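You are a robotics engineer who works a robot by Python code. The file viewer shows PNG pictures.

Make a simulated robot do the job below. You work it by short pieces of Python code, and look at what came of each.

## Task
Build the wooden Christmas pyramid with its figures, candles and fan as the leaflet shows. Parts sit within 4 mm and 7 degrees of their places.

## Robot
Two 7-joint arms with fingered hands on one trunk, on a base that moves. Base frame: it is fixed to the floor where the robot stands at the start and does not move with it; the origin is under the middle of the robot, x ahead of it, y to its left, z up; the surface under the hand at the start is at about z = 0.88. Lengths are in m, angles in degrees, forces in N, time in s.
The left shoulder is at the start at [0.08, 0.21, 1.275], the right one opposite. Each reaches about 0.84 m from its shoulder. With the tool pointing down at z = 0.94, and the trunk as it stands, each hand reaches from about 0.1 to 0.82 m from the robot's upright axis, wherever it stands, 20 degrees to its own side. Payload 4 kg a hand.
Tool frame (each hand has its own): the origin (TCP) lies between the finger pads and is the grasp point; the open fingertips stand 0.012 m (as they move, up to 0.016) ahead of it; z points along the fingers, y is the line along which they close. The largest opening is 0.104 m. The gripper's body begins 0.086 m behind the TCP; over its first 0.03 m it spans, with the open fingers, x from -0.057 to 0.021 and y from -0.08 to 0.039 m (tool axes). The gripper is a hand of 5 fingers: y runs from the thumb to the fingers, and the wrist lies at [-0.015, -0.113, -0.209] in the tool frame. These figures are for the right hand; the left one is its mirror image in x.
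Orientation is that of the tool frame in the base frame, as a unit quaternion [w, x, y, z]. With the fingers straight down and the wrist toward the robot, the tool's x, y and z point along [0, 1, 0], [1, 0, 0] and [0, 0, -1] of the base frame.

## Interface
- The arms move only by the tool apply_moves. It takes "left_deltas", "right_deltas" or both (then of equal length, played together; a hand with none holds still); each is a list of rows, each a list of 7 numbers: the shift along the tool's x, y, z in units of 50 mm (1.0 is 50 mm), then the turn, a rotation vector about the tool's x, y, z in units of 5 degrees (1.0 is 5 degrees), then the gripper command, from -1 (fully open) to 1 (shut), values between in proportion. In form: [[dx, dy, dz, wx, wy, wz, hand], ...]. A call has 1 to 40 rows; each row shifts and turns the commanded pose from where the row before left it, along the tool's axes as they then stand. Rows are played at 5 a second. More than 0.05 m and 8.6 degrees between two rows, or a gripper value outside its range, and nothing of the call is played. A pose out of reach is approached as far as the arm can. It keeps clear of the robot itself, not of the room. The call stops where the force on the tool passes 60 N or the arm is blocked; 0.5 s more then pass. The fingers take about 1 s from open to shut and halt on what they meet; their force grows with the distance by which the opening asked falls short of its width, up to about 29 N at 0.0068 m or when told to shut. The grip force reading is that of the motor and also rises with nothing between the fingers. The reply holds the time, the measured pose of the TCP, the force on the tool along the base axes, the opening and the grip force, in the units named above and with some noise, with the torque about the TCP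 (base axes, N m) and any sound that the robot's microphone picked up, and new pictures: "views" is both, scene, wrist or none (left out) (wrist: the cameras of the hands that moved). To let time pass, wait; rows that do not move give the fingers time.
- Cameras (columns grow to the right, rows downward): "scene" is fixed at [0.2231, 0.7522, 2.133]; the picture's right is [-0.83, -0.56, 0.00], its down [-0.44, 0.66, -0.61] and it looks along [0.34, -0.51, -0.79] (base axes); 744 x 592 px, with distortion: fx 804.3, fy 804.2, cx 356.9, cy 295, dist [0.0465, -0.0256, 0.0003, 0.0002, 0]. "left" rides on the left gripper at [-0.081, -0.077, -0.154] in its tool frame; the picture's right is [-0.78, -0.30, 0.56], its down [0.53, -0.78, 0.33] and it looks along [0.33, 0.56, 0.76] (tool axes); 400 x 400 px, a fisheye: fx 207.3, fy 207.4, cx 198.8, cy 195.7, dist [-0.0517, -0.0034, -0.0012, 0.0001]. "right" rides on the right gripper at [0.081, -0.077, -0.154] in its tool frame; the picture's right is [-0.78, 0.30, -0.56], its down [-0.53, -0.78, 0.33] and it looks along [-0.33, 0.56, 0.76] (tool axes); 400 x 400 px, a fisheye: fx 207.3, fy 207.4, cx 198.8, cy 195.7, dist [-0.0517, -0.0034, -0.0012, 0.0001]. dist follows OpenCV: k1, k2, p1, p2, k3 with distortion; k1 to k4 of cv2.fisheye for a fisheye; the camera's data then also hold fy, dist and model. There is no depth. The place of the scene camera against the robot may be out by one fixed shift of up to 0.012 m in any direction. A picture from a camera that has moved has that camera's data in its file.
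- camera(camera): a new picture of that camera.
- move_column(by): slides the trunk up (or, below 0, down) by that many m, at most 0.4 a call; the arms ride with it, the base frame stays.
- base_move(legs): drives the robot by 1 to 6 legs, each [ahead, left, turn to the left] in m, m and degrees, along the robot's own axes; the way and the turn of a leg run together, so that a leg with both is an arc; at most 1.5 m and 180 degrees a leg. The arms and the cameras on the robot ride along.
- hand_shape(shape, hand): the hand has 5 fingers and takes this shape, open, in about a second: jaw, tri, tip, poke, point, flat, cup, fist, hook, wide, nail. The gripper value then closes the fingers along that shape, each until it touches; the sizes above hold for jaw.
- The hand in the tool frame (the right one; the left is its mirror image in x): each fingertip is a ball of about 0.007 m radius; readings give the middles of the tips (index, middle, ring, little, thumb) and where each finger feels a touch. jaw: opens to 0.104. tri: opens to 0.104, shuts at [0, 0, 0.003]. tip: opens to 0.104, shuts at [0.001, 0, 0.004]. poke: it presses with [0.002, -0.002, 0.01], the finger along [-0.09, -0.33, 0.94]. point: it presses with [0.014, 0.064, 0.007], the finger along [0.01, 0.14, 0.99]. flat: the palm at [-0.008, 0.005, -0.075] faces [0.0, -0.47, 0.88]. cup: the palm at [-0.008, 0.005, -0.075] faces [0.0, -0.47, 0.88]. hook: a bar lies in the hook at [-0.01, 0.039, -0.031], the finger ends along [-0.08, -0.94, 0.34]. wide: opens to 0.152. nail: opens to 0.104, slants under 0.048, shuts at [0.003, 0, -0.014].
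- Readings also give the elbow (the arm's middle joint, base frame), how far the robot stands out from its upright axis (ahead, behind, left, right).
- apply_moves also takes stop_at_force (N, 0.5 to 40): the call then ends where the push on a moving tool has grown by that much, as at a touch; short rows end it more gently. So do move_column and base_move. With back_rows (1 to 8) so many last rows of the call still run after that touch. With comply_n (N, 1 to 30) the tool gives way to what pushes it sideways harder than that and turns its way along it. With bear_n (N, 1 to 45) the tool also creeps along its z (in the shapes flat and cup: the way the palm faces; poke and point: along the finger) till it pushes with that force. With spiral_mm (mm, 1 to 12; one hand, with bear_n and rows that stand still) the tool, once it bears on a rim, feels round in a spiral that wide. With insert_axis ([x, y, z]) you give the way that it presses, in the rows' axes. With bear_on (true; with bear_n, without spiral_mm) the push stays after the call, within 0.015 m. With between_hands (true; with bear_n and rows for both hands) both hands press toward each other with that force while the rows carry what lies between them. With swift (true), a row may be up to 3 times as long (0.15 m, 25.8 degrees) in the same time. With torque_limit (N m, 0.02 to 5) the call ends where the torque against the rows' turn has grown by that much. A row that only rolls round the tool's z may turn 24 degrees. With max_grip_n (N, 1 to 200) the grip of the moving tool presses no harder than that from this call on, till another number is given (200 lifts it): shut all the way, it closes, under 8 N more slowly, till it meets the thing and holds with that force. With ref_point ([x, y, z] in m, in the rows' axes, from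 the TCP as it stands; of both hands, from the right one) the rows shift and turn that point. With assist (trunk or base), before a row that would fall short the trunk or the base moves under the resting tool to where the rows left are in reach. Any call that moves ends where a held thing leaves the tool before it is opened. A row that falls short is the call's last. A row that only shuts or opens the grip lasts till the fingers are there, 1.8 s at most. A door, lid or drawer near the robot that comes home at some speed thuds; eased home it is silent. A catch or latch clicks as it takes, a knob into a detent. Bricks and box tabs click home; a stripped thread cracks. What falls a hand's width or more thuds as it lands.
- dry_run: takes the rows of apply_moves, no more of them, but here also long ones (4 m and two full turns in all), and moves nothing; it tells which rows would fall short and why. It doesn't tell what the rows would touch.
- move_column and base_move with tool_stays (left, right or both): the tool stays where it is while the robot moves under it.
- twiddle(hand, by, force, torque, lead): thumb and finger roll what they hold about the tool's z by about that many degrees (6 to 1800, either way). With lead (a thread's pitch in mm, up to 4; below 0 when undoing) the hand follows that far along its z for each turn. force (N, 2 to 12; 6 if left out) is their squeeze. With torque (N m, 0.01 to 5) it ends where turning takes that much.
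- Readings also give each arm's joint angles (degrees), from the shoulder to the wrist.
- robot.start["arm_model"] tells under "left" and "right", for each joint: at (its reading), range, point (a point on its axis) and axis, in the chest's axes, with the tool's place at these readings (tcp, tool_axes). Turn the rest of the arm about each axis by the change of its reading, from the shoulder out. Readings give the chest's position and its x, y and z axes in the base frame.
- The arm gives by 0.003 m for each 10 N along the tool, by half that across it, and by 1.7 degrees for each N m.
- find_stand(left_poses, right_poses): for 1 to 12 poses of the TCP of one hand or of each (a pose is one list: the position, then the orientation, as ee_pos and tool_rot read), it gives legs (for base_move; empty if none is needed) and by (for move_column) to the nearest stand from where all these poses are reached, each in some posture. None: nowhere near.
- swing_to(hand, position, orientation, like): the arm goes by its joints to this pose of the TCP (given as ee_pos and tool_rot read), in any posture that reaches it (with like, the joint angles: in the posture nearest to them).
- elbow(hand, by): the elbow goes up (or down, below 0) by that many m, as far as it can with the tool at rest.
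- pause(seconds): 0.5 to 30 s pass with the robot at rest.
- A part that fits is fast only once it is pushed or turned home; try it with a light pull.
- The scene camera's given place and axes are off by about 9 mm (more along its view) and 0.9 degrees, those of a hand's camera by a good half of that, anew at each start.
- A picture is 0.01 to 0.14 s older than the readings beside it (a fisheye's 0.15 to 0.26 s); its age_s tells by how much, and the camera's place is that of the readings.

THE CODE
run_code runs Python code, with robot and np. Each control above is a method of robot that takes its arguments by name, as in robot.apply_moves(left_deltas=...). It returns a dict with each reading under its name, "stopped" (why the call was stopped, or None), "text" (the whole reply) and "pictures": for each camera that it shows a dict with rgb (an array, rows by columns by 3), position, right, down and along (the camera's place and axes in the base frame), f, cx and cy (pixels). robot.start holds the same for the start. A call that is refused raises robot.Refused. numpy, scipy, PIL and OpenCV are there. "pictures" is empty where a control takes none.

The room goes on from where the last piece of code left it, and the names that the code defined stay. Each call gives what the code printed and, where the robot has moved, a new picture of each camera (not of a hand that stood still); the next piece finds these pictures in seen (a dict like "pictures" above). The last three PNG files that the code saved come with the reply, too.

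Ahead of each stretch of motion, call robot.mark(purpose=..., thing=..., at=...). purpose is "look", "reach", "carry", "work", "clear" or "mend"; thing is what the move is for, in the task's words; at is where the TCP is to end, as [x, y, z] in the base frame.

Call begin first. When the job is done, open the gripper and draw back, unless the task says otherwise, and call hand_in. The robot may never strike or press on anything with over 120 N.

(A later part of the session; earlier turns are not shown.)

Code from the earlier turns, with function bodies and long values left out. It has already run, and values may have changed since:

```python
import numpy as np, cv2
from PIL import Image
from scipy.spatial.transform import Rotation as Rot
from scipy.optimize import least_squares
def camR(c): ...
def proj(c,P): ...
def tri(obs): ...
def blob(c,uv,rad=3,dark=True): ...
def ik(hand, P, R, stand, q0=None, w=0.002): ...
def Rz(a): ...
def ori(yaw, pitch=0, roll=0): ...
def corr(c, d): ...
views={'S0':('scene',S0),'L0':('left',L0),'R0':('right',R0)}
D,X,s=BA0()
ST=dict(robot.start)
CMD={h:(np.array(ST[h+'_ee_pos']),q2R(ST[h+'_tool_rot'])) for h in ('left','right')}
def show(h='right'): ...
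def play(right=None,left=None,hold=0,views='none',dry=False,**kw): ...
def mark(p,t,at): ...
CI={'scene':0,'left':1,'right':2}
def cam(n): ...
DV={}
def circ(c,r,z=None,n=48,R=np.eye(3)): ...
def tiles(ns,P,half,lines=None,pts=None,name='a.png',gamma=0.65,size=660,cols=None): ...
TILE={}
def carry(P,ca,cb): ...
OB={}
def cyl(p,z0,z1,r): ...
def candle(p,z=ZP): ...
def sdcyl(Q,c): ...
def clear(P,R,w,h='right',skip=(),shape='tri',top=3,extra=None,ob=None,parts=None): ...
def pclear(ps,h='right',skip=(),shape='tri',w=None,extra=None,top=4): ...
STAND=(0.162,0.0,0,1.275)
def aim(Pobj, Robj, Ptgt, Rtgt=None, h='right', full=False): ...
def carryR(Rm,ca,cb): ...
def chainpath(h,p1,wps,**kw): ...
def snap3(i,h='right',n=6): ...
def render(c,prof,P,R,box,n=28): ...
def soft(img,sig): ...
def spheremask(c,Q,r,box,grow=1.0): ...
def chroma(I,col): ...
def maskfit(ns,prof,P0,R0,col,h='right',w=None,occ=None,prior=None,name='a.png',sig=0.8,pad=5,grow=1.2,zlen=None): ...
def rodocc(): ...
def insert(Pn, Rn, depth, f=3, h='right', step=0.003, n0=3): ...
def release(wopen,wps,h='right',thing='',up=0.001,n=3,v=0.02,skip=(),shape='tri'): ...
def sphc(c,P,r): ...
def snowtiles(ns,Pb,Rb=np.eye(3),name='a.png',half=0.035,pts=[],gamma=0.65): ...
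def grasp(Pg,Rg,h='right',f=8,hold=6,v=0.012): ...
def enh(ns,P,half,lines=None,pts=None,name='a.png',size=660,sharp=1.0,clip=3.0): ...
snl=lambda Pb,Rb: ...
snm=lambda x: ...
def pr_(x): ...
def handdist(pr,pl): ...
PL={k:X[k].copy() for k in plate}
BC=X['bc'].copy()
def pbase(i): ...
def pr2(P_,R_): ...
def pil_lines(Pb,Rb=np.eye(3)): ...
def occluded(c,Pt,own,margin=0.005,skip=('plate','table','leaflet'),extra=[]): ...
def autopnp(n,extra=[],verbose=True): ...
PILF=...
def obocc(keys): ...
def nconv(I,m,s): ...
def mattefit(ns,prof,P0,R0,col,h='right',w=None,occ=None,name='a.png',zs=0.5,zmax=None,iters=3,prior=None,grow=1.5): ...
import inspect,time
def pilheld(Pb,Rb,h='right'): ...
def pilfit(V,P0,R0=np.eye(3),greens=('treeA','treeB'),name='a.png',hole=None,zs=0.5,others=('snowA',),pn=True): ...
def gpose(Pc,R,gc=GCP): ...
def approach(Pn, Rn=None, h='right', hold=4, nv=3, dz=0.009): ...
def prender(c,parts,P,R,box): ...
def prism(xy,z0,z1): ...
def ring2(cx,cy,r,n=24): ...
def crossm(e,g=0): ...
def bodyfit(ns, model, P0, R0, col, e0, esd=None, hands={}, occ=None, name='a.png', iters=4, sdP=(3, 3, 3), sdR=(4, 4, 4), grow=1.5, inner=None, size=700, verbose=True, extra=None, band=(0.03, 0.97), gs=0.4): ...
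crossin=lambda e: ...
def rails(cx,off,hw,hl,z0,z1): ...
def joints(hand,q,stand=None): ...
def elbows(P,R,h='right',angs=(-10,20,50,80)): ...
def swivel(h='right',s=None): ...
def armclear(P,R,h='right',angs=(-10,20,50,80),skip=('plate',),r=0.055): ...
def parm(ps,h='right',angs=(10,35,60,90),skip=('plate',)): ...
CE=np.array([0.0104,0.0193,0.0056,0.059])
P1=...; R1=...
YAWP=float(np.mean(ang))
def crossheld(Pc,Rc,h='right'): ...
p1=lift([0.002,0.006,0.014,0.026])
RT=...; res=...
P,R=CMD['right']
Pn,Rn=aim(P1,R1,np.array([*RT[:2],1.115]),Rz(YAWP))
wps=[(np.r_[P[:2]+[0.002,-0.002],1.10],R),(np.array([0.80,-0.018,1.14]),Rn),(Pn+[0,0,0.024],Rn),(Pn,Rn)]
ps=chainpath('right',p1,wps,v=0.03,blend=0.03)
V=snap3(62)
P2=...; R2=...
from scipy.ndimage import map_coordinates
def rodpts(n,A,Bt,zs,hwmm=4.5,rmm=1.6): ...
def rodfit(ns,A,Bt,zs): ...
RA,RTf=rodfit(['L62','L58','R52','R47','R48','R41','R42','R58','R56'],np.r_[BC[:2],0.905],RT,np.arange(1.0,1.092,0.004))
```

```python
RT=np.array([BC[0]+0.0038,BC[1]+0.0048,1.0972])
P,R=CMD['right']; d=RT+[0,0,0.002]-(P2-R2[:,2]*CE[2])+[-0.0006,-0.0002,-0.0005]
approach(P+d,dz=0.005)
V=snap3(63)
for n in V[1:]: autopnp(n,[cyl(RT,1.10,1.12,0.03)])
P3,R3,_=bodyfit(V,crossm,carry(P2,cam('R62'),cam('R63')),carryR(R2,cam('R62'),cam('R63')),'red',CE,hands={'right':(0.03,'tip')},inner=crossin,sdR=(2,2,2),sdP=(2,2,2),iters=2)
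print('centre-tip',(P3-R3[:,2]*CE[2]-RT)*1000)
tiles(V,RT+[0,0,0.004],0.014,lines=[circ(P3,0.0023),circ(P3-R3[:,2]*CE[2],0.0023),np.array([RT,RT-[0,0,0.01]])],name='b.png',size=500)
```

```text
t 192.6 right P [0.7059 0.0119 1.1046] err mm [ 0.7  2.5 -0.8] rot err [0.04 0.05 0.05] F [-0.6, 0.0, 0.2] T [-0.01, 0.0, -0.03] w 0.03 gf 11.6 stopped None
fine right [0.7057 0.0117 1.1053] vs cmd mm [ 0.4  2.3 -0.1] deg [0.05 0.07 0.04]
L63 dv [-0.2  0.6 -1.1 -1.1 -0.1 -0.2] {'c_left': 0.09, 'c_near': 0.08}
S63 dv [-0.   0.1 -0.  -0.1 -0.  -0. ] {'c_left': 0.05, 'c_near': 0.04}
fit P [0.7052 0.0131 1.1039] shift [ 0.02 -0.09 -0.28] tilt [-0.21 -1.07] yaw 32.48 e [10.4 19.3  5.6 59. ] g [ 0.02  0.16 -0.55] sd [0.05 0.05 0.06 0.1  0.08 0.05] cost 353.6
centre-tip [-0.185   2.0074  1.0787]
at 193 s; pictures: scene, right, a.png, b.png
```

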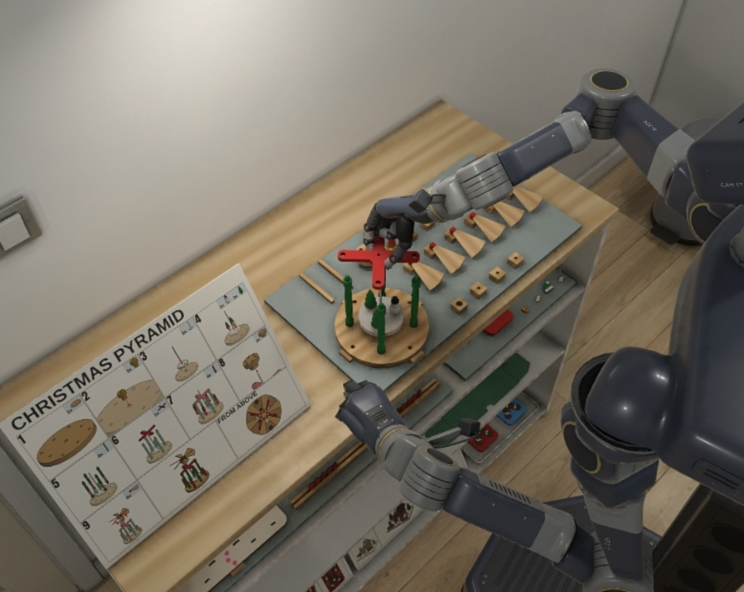

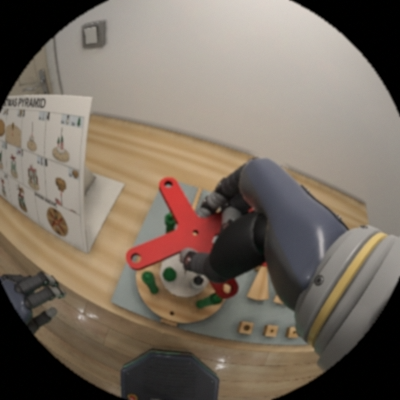

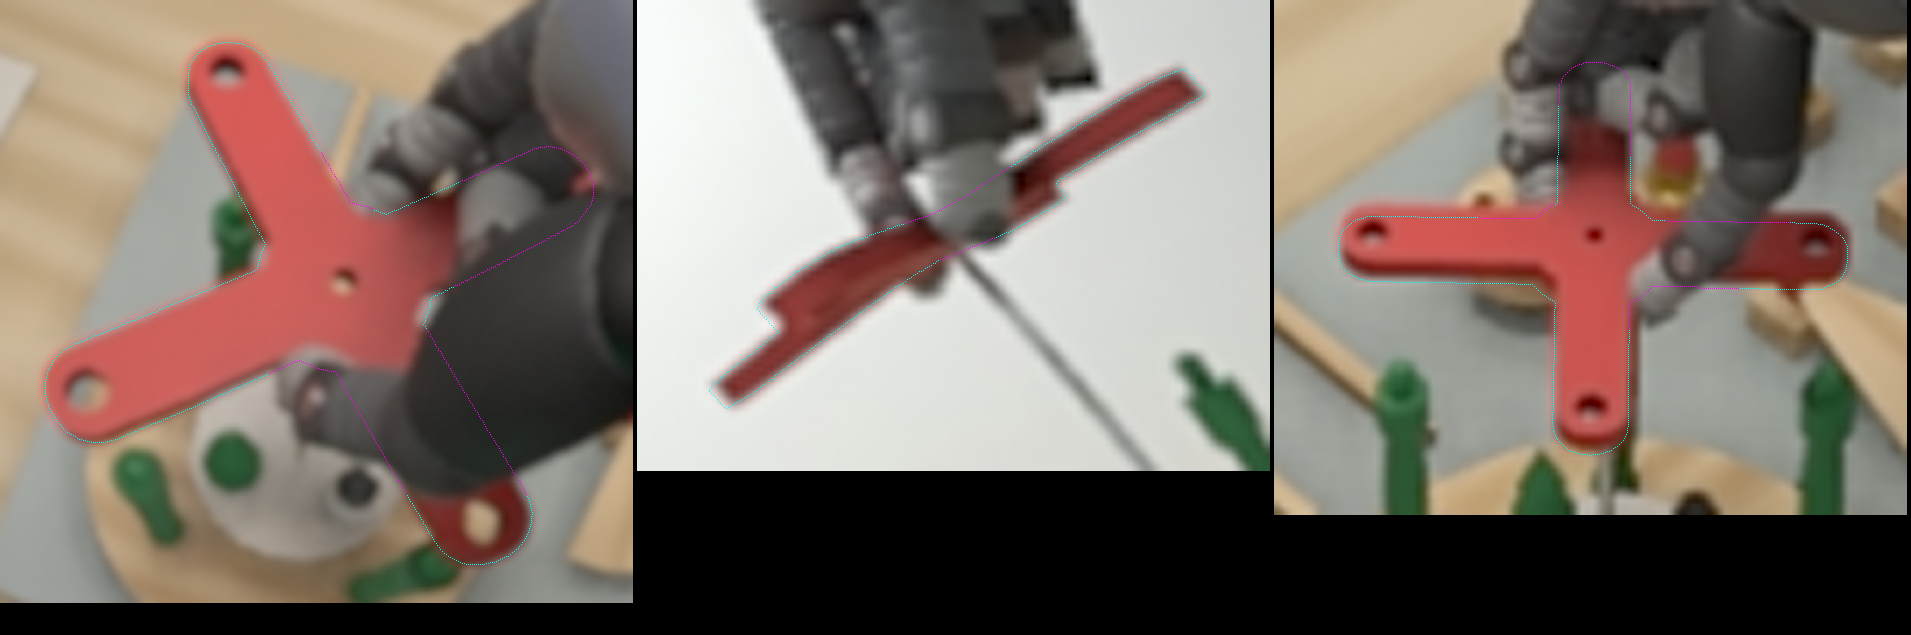

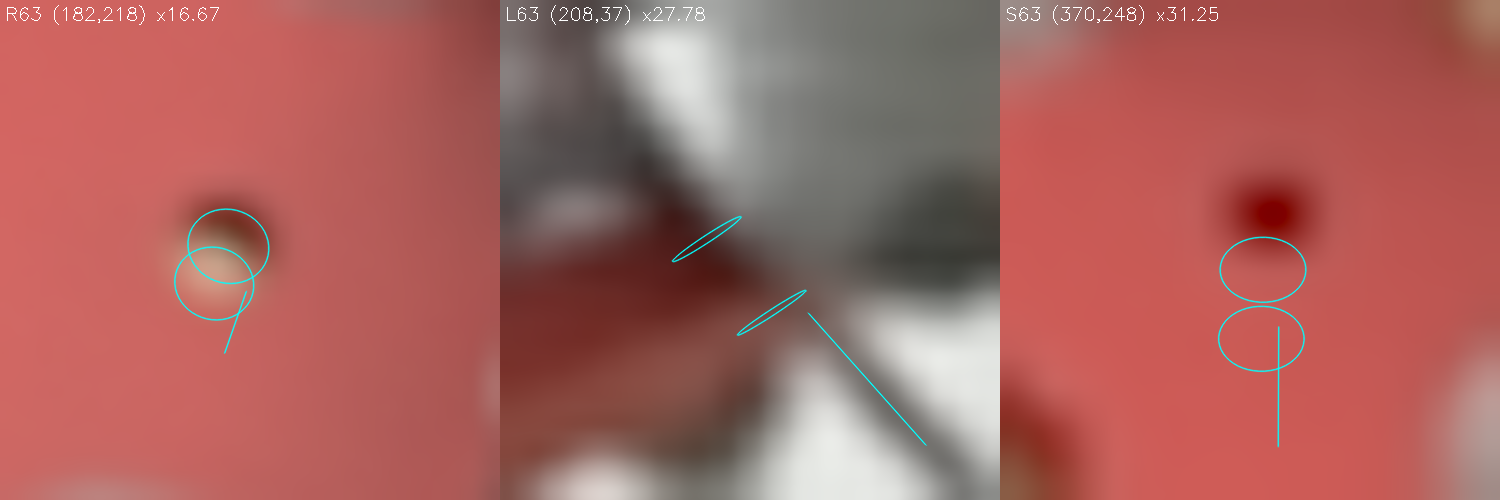

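```python
print(PILF)
PK=('p_fl','p_nl','p_nr','p_fr')
def revparts(prof,P,g=0,n=12):
    return [np.vstack([np.c_[ring2(P[0],P[1],max(r0+g,1e-4),n),np.full(n,P[2]+z0)],np.c_[ring2(P[0],P[1],max(r1+g,1e-4),n),np.full(n,P[2]+z1)]]) for (r0,z0),(r1,z1) in zip(prof[:-1],prof[1:]) if abs(z1-z0)>1e-5]
PC0=BC+[0,0,0.13]
def pilsm(e,g=0): return sum([revparts([p for p in PILF if p[1]>=0],PL[k]-PC0,g) for k in PK],[])
def crossocc(Pc,Rc,always=False):
    q=np.vstack([np.linspace([0,0,-0.003],Rz(90*k)@[0.06,0,-0.003],14) for k in range(4)])@Rc.T+Pc
    r=np.full(len(q),0.0115); r[::14]=0.021; return (q,r,always)
def setcam(n,pos,Rc):
    h,c0=views[n]; base=corr(c0,D[CI[h]])
    f=lambda d:np.r_[corr(base,d)['position']-pos,Rot.from_matrix(camR(corr(base,d))@Rc.T).as_rotvec()]
    DV[n]=least_squares(f,np.zeros(6),x_scale=1e-3).x
def anchor(n,occ=[],hands={},name=None,holes=('c_near','c_left','c_right','c_far'),sd=(0.0012,0.003)):
    DV.pop(n,None); c=cam(n); h=views[n][0]
    keys=[k for k in holes if not occluded(c,PL[k],h)]
    for Q,r_,_ in occ:
        keys=[k for k in keys if (np.linalg.norm(np.cross(Q-PL[k],(c['position']-PL[k])/np.linalg.norm(c['position']-PL[k])),axis=1)-r_).min()>0.004]
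    us={k:blob(c,proj(c,PL[k])[0],max(2.6,4.5e-3*c['f']/np.linalg.norm(c['position']-PL[k]))) for k in keys}
    def ex(P,R,e):
        cp=PC0+R.T@(c['position']-P)
        return np.r_[np.ravel([(proj(c,P+R@(PL[k]-PC0))[0]-us[k])/0.1 for k in keys]),np.tile((cp-c['position'])/sd[0]/3,9),np.tile(Rot.from_matrix(R).as_rotvec()/sd[1]/3,9)]
    P,R,_=bodyfit([n],pilsm,PC0,np.eye(3),'green',[0],hands=hands,occ=list(occ)+[obocc(['treeA','treeB']),(*obocc(['snowA'])[:2],False)],name=name,sdP=(9,9,9),sdR=(3,3,3),iters=2,extra=ex,verbose=False)
    setcam(n,PC0+R.T@(c['position']-P),R.T@camR(c)); print(n,'anchor: scene shift at pillar tops',((P-PC0)*1000).round(2),'dv',(DV[n]*1000).round(1),keys)
HT={'right':(0.03,'tip')}
ims=[]
for n in V:
    anchor(n,[crossocc(P3,R3)],HT,name='t.png'); ims.append(np.array(Image.open('t.png')))
Image.fromarray(np.hstack(ims)).save('b.png')
P3,R3,_=bodyfit(V,crossm,P3,R3,'red',CE,hands=HT,inner=crossin,sdR=(2,2,2),sdP=(3,3,3),iters=3)
print('centre-tip',(P3-R3[:,2]*CE[2]-RT)*1000)
```

```text
[(0.0025, -0.012), (0.0034, -0.0105), (0.0034, 0), (0.0073, 0), (0.0073, 0.014), (0.0047, 0.02), (0.0059, 0.04), (0.0059, 0.09), (0.0047, 0.11), (0.0073, 0.115), (0.0073, 0.129), (0.0034, 0.129), (0.0034, 0.138), (0.0025, 0.14)]
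R63 anchor: scene shift at pillar tops [-0.03  2.11 -0.62] dv [ 1.3  0.3 -0.5  1.4  3.7  0.6] ['c_near']
L63 anchor: scene shift at pillar tops [ 2.45 -0.91 -0.51] dv [ 0.4  1.4 -2.4  2.  -3.4  1.7] ['c_near', 'c_left']
S63 anchor: scene shift at pillar tops [0.71 0.06 0.32] dv [0.3 0.8 0.  0.4 0.2 4.1] ['c_near', 'c_left']
fit P [0.7049 0.0113 1.1046] shift [-0.25 -1.77  0.74] tilt [-0.53 -1.12] yaw 32.36 e [10.4 19.3  5.6 59. ] g [ 0.    0.26 -0.  ] sd [0.05 0.04 0.06 0.1  0.08 0.05] cost 145.4
centre-tip [-0.4075  0.2429  1.8144]
at 193 s; pictures: t.png, b.png, a.png
```

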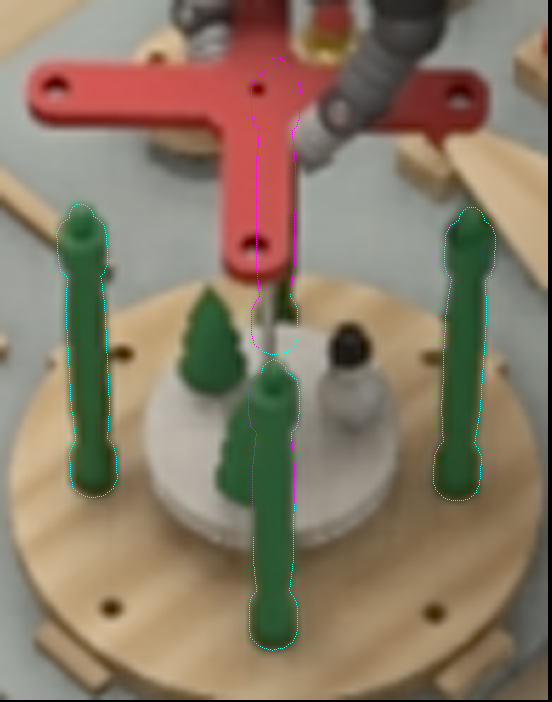

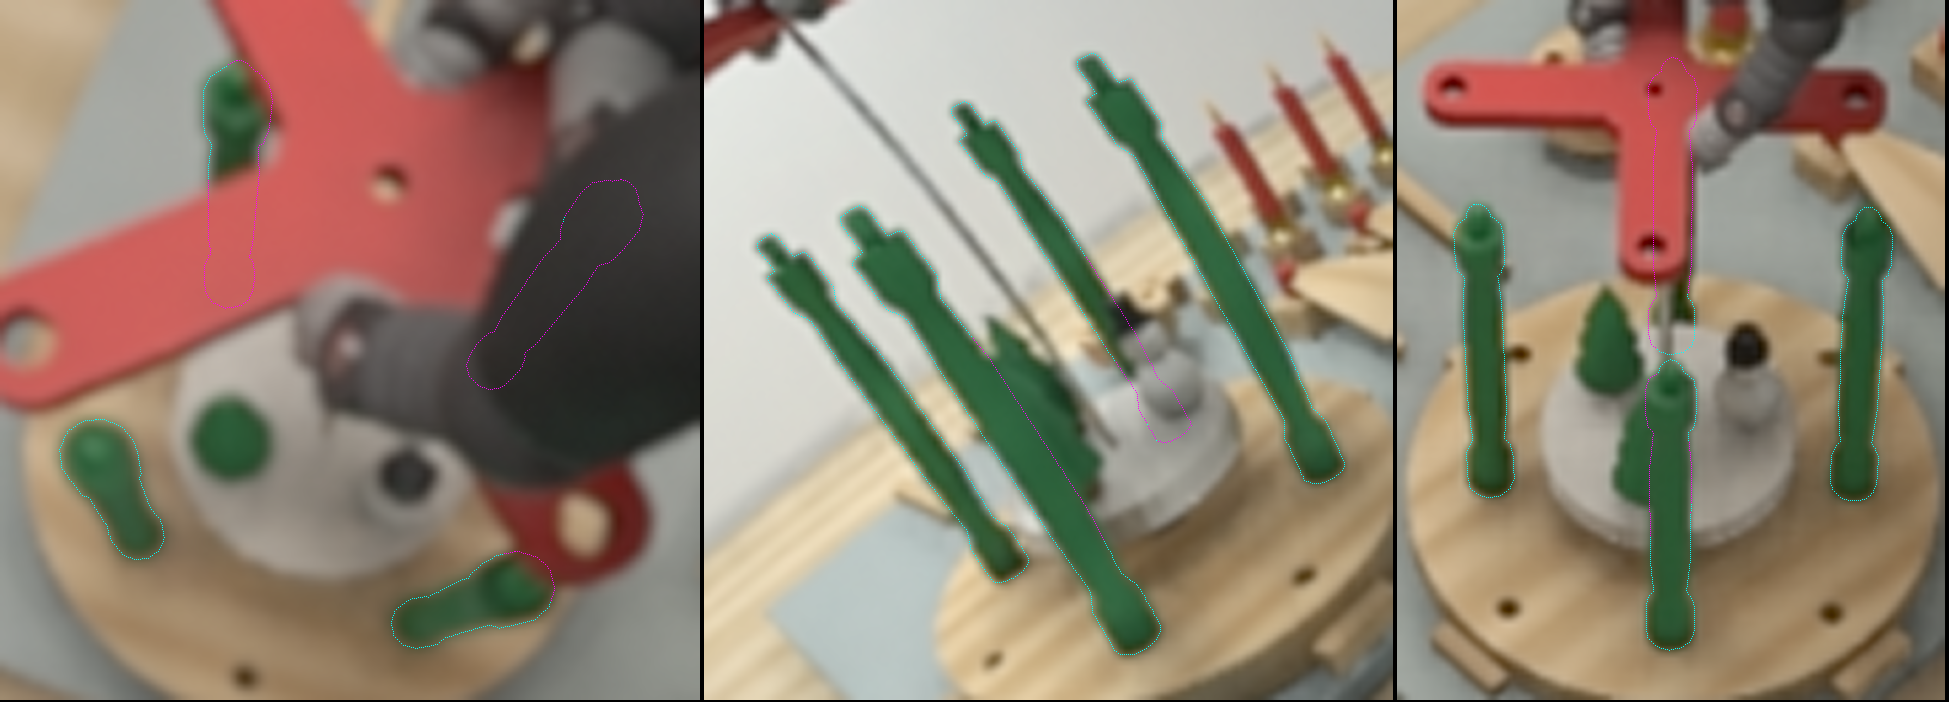

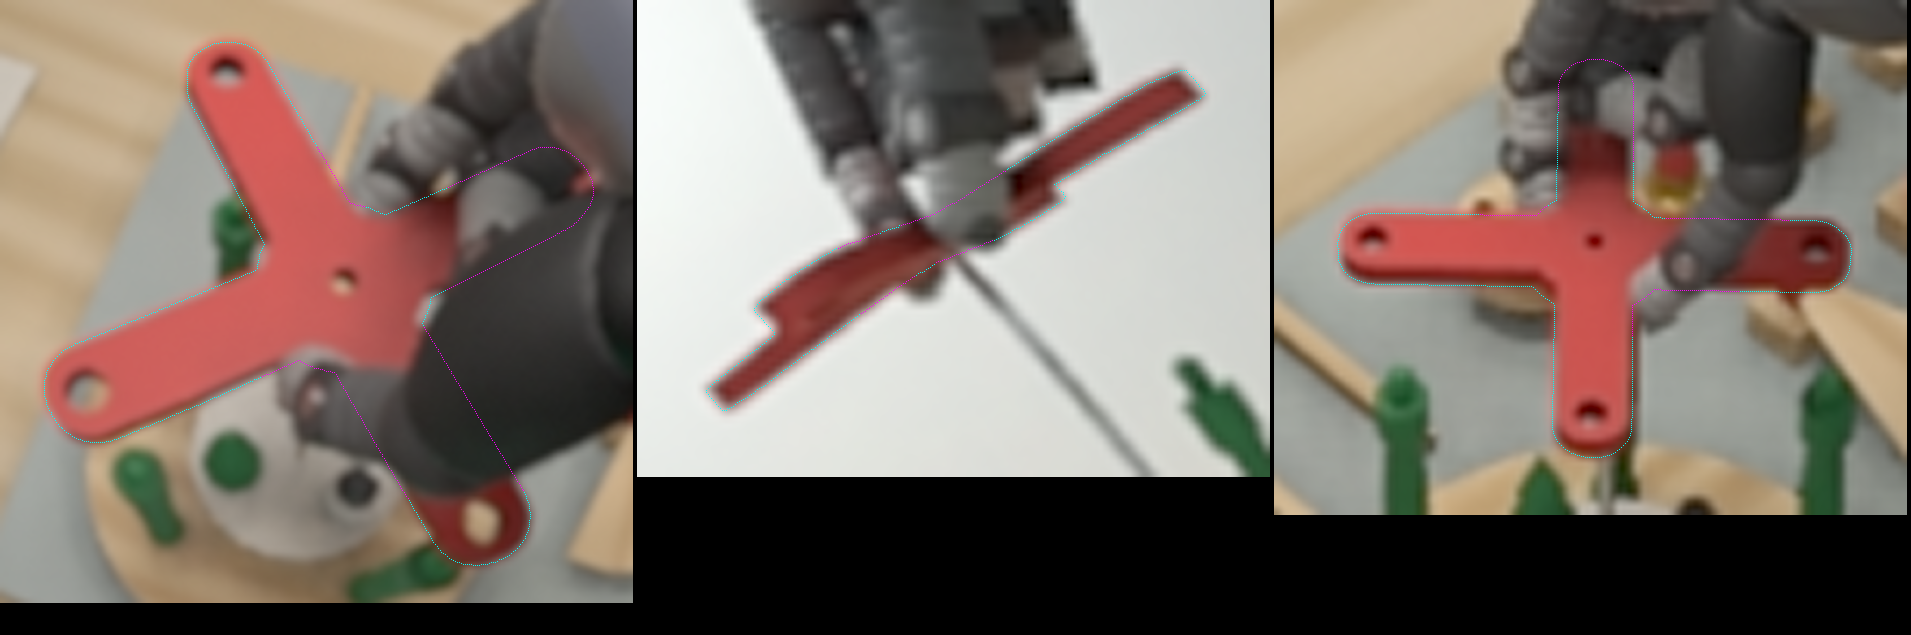

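```python
P,R=CMD['right']
Pn,Rn=aim(P3,R3,np.array([*BC[:2],1.0555]),Rz(YAWP))
ps=[(P+[0,0,-z],R,1) for z in (0.002,0.004,0.0065,0.009,0.012)]
ps=chainpath('right',ps,[(Pn+[0,0,0.012],Rn)],n=5,ease=False); ps=chainpath('right',ps,[(Pn,Rn)],n=3,ease=False)
print(pclear(ps,shape='tip',w=0.03,skip=('spindle',)))
r=play(right=ps,hold=3,stop_at_force=2.5); show('right')
V=snap3(64)
P4,R4=carry(P3,cam('R63'),cam('R64')),carryR(R3,cam('R63'),cam('R64'))
for n in V: anchor(n,[crossocc(P4,R4),rodocc()],HT)
P4,R4,_=bodyfit(V,crossm,carry(P3,cam('R63'),cam('R64')),carryR(R3,cam('R63'),cam('R64')),'red',CE,hands=HT,occ=[(*obocc(PK)[:2],False)],inner=crossin,sdR=(2,2,2),sdP=(3,3,3),iters=3)
print('centre-BC',(P4-BC)*1000,YAWP)
```

```text
[(23.7, 'p_fr', 'ring', 12), (29.2, 'p_fl', 'index', 12), (31.2, 'p_nr', 'thumb', 12), (33.3, 'p_nl', 'thumb', 12)]
t 196.0 right P [0.7025 0.0074 1.0573] err mm [0.2 0.7 1.2] rot err [0.1  0.16 0.04] F [-1.0, -0.4, -0.5] T [0.02, 0.02, -0.01] w 0.03 gf 12.1 stopped None
fine right [0.7026 0.0057 1.0573] vs cmd mm [ 0.3 -1.1  1.2] deg [ 0.14  0.15 -0.01]
R64 anchor: scene shift at pillar tops [ 0.14  0.99 -0.25] dv [ 0.6  0.1 -0.2  0.2  1.9 -0.7] ['c_near']
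L64 anchor: scene shift at pillar tops [ 2.24 -0.85 -0.51] dv [ 0.4  1.3 -2.2  1.8 -2.8  0.9] ['c_near', 'c_left']
S64 anchor: scene shift at pillar tops [ 0.98 -0.34 -1.12] dv [ 0.9  0.2 -1.4  0.3 -0.3  4.1] ['c_near', 'c_left']
fit P [0.702  0.0068 1.0563] shift [ 0.24  0.52 -0.01] tilt [ 0.52 -0.49] yaw 30.72 e [10.4 19.3  5.6 59. ] g [ 0.05  0.34 -0.14] sd [0.06 0.05 0.06 0.12 0.09 0.06] cost 176.9
centre-BC [  0.4365   0.4413 150.0637] 32.3803745858076
at 196 s; pictures: scene, right, a.png
```

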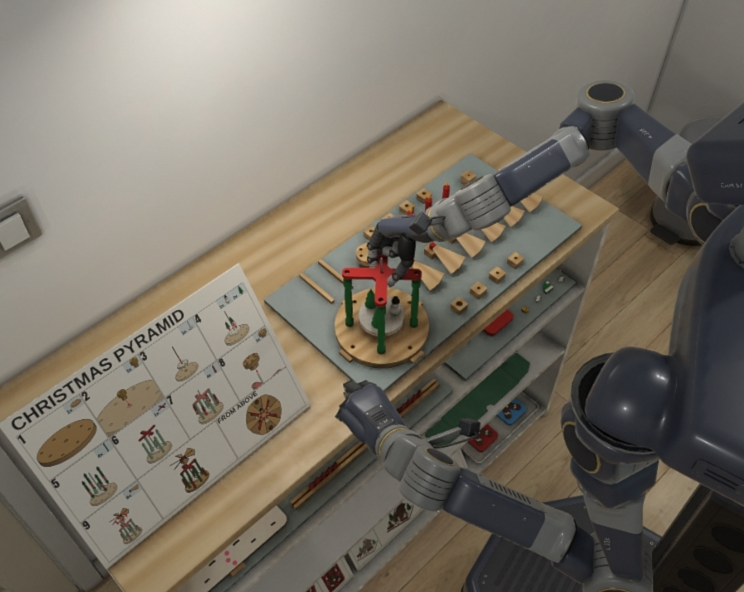

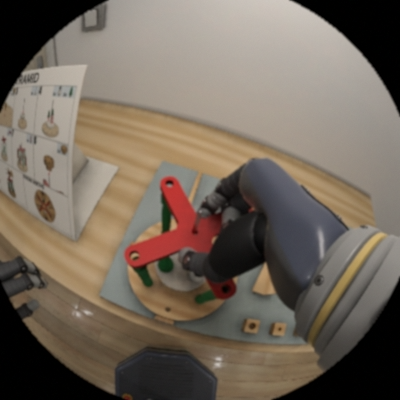

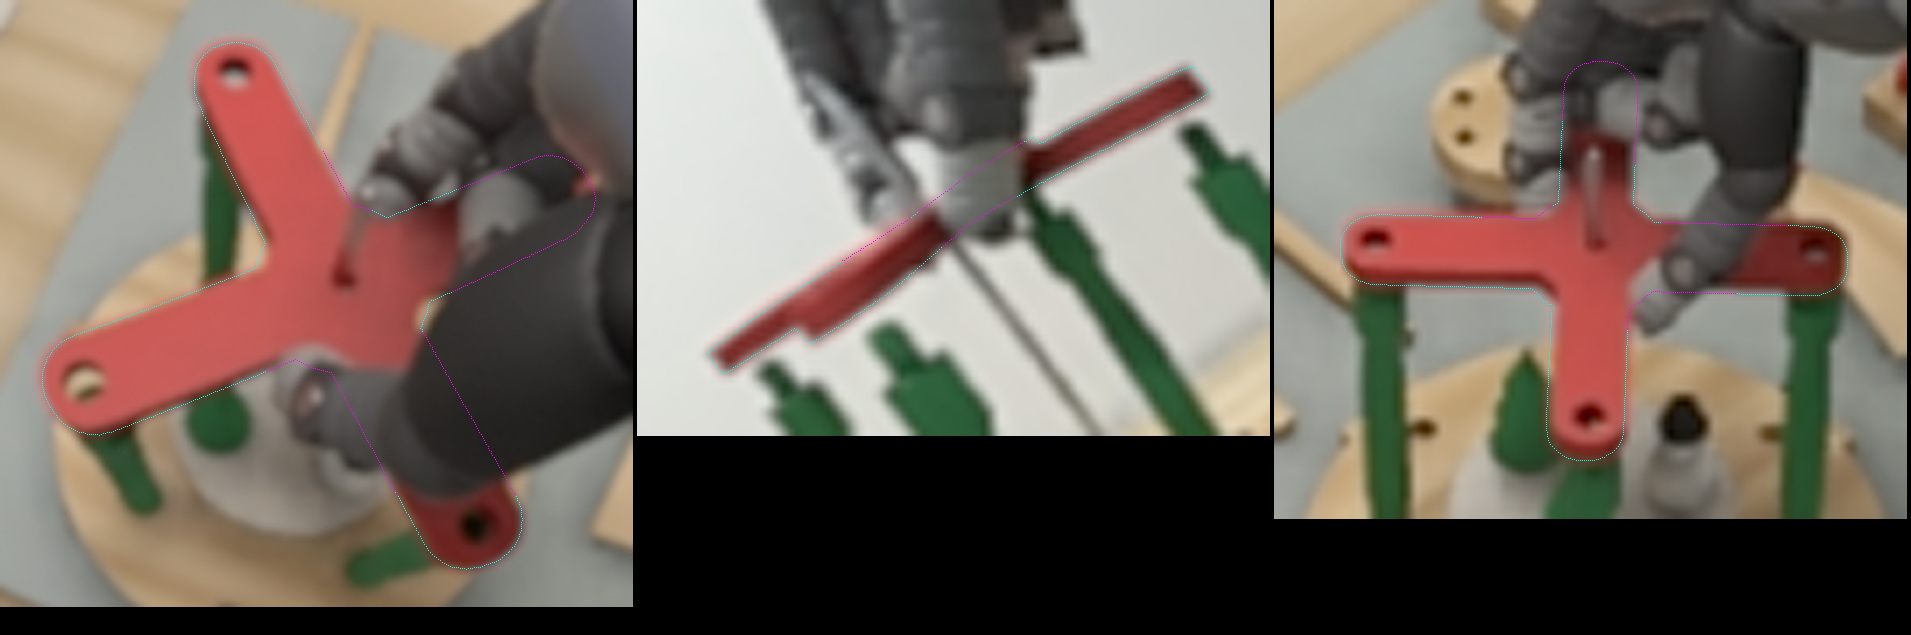

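```python
Pn,Rn=aim(P4,R4,np.array([*BC[:2],1.0538]),Rz(YAWP))
P,R=CMD['right']
play(right=[(Pn+[0,0,0.002],Rn,1),(Pn,Rn,1)],hold=3); show('right')
V=snap3(65)
P5,R5=carry(P4,cam('R64'),cam('R65')),carryR(R4,cam('R64'),cam('R65'))
for n in V: anchor(n,[crossocc(P5,R5),rodocc()],HT)
P5,R5,_=bodyfit(V,crossm,carry(P4,cam('R64'),cam('R65')),carryR(R4,cam('R64'),cam('R65')),'red',CE,hands=HT,occ=[(*obocc(PK)[:2],False)],inner=crossin,sdR=(2,2,2),sdP=(3,3,3),iters=3)
print('centre-BC',(P5-BC)*1000,YAWP)
```

```text
t 197.1 right P [0.7021 0.0063 1.0543] err mm [-0.1  1.  -0.6] rot err [ 0.34 -0.13 -0.1 ] F [-0.1, -0.8, -0.3] T [0.03, -0.03, 0.01] w 0.03 gf 11.4 stopped None
fine right [0.7021 0.0053 1.0544] vs cmd mm [-0.1 -0.  -0.4] deg [ 0.27 -0.15 -0.13]
R65 anchor: scene shift at pillar tops [-0.19  0.88  1.1 ] dv [ 0.2  0.7  1.   0.8  2.2 -0.2] ['c_near']
L65 anchor: scene shift at pillar tops [ 2.21 -0.93 -0.41] dv [-0.   0.9 -2.3  0.1 -2.   2. ] ['c_near', 'c_left']
S65 anchor: scene shift at pillar tops [ 1.15 -0.59 -1.6 ] dv [ 0.8  0.2 -2.   0.4 -0.2  4.3] ['c_near', 'c_left']
fit P [0.7012 0.0063 1.054 ] shift [-0.63 -0.17  1.95] tilt [-0.6   0.46] yaw 33.38 e [10.4 19.3  5.6 59. ] g [-0.24  0.2  -0.18] sd [0.06 0.05 0.06 0.13 0.1  0.06] cost 168.5
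centre-BC [ -0.3969  -0.0635 147.7508] 32.3803745858076
at 197 s; pictures: scene, a.png
```

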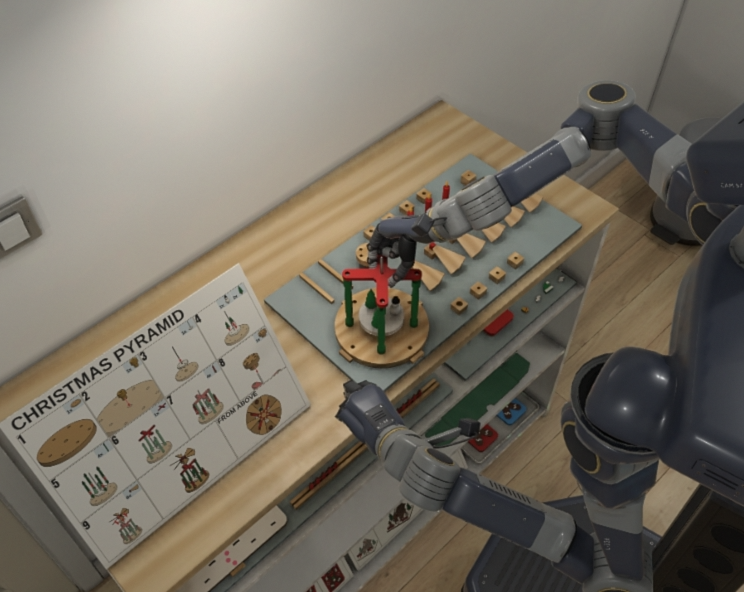

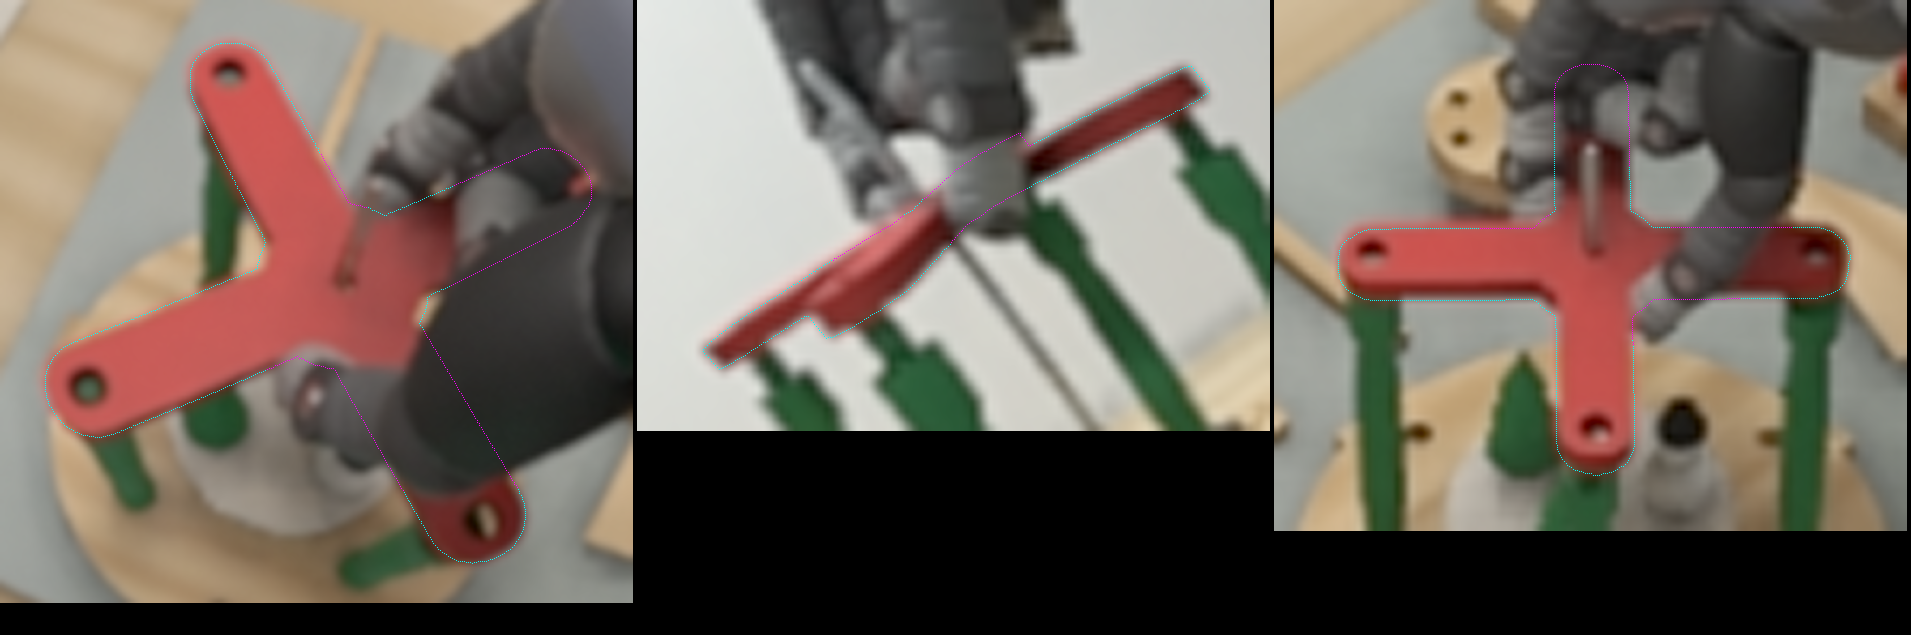

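```python
Pn,Rn=aim(P5,R5,np.array([BC[0]-0.0001,BC[1],1.0538]),Rz(-0.8)@R5)
r=insert(Pn,Rn,0.0135,f=3,n0=1,step=0.002)
V=snap3(66)
P6,R6=carry(P5,cam('R65'),cam('R66')),carryR(R5,cam('R65'),cam('R66'))
for n in V: anchor(n,[crossocc(P6,R6),rodocc()],HT)
P6,R6,_=bodyfit(V,crossm,carry(P5,cam('R65'),cam('R66')),carryR(R5,cam('R65'),cam('R66')),'red',CE,hands=HT,occ=[(*obocc(PK)[:2],False)],inner=crossin,sdR=(2,2,2),sdP=(3,3,3),iters=3)
print('centre-BC',(P6-BC)*1000,YAWP)
```

```text
t 199.6 right P [0.7032 0.0059 1.0433] err mm [0. 0. 0.] rot err [0. 0. 0.] F [0.1, -0.3, 0.7] T [0.02, 0.02, 0.01] w 0.03 gf 12.3 stopped stopped in row 9 (right hand): the force on the tool changed by as much as was asked; the commanded pose now lies on the row's line, as far along as the tool got
below aim mm 11.0 [[0.0002, 0.0199, 0.0044], [-0.0092, -0.0021, -0.0586], [-0.0254, -0.0041, -0.065], [-0.0373, -0.0046, -0.0707], [-0.0001, -0.0226, 0.0017]] [[0.0001, 0.0162, 0.0039], None, None, None, [0.0008, -0.0203, 0.001]]
fine right [0.7031 0.0052 1.0432] vs cmd mm [-0.1 -0.7 -0.1] deg [ 0.04  0.03 -0.1 ]
R66 anchor: scene shift at pillar tops [ 0.25  0.87 -1.62] dv [ 0.7 -0.2 -1.5  1.9  1.8  0. ] ['c_near']
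L66 anchor: scene shift at pillar tops [ 2.62 -0.95 -0.45] dv [ 0.4  1.4 -2.5  1.7 -3.2  1.8] ['c_near', 'c_left']
S66 anchor: scene shift at pillar tops [ 1.39 -0.79 -1.95] dv [ 1.   0.3 -2.4  0.4 -0.3  4.6] ['c_near', 'c_left']
fit P [0.7023 0.006  1.0431] shift [ 0.58 -0.19 -2.26] tilt [-0.67  0.11] yaw 32.72 e [10.4 19.3  5.6 59. ] g [ 0.04  0.18 -0.22] sd [0.06 0.06 0.09 0.15 0.12 0.06] cost 134.7
centre-BC [  0.7193  -0.354  136.9369] 32.3803745858076
at 200 s; pictures: scene, right, a.png
```

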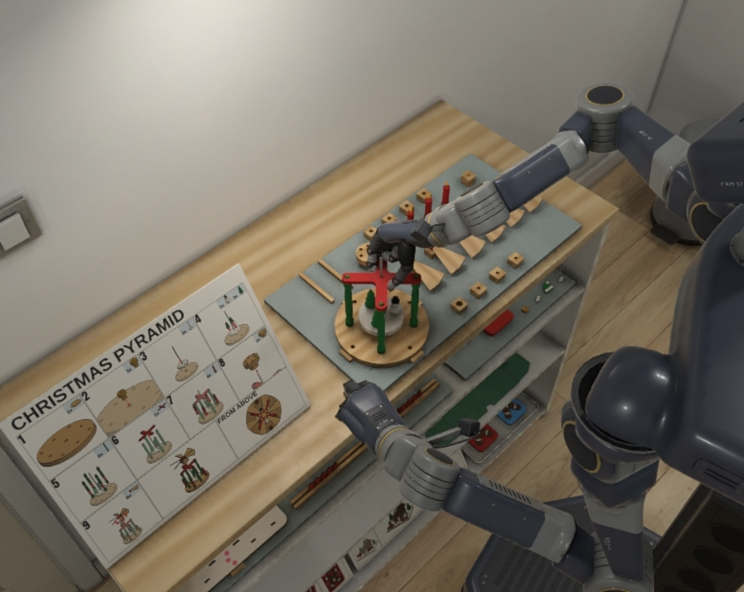

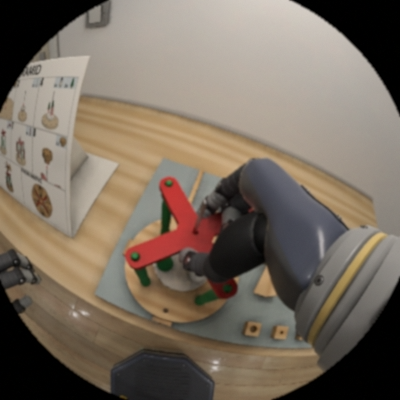

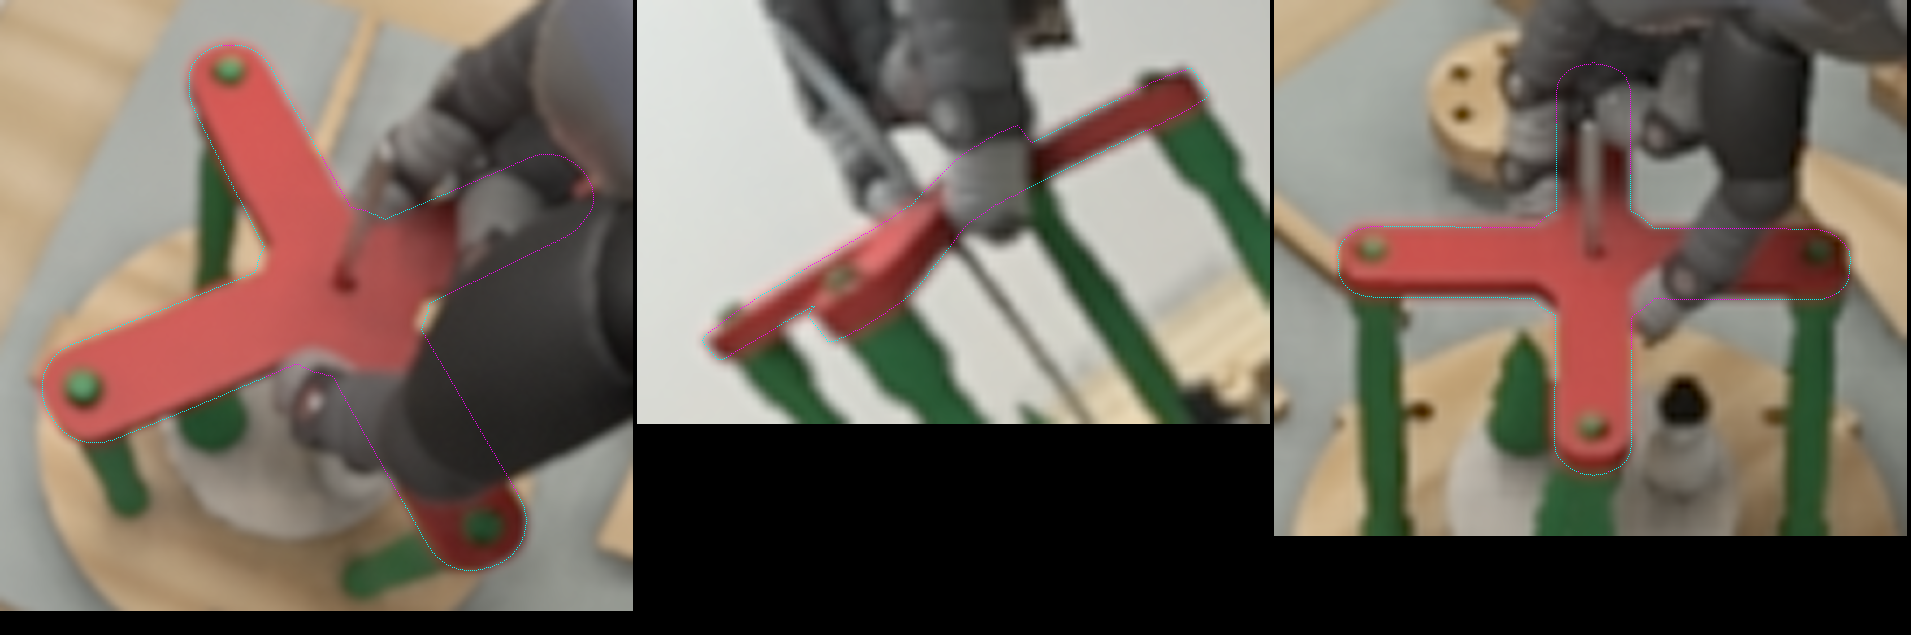

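```python
ZC0,ZC1=1.0355,1.043
OB['cross']=[cyl(BC,ZC0,ZC1,0.0195)]+[cyl(BC+Rz(YAWP+90*k)@[u,0,0],ZC0,ZC1,0.0107) for k in range(4) for u in np.arange(0.02,0.0601,0.005)]
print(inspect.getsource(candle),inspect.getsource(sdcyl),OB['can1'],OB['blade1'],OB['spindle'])
q0=ST['right_joint angles']; HG=0.050
res={}
for k in ('c_far','c_right','c_near','c_left'):
    rows=[]
    for yaw in range(-75,121,15):
        for roll in (-40,-30,-20,-10,0,10,20,30,40):
            Rg=ori(yaw,0,roll); Pp=gpose(PL[k]+[0,0,HG],Rg)
            cl=min([clear(Pp+[0,0,dz],Rg,0.03,top=1)[0] for dz in (0,0.012,0.025)])
            if cl[0]<7: continue
            q,e1,e2,m=ik('right',Pp,Rg,STAND,[10,55,-40,70,30,-70,30])
            if e1>0.0005 or m<8: continue
            a=armclear(Pp,Rg,angs=(15,45,85)); rows.append((cl[0],yaw,roll,cl[1:],round(m),[x[1] for x in a]))
    rows.sort(reverse=True); res[k]=rows; print(k); [print('   ',r_) for r_ in rows[:14]]
```

```text
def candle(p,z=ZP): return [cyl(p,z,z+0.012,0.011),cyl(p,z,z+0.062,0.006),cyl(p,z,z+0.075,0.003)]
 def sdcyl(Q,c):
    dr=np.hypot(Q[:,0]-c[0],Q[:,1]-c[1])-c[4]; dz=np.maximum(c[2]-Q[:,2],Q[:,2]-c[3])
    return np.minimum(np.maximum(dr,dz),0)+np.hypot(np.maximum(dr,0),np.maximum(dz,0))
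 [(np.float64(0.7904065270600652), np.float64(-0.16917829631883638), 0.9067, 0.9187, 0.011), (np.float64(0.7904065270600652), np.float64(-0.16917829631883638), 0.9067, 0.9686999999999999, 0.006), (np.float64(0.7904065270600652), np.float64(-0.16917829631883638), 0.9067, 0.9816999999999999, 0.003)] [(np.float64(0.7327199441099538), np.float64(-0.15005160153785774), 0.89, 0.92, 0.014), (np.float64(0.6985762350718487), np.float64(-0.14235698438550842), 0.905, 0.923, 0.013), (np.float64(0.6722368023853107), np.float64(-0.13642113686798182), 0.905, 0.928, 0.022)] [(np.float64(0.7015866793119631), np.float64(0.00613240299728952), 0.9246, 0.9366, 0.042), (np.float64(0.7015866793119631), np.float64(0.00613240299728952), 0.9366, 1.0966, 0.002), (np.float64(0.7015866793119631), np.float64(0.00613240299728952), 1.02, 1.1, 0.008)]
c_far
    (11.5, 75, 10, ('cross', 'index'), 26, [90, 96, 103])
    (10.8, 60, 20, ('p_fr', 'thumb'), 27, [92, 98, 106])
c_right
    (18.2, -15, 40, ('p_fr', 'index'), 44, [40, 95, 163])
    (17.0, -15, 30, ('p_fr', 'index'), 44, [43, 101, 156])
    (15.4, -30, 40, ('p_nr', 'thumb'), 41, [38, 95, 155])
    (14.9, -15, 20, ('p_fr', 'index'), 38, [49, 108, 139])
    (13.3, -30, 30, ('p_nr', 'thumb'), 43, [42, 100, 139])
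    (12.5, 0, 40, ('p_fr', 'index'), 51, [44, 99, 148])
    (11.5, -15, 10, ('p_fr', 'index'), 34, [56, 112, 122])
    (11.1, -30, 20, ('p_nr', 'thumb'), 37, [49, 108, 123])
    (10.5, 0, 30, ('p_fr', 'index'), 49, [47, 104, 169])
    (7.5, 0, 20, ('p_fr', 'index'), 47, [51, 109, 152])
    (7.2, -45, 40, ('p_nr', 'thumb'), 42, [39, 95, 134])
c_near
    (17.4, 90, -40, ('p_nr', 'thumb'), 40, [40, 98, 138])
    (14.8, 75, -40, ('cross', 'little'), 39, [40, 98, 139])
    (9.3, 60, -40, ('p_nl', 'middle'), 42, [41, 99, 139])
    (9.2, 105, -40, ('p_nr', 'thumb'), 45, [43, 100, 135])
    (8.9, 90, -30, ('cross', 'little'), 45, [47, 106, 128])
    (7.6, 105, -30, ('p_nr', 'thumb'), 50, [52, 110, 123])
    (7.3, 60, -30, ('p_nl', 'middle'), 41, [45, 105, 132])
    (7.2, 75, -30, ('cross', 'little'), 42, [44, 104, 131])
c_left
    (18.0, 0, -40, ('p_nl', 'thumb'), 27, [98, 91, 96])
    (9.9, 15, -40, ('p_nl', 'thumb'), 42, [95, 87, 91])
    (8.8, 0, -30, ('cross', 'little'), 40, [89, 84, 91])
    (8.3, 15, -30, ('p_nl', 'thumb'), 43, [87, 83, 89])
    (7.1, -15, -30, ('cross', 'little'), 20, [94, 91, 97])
at 200 s; pictures: none, as the robot has not moved
```

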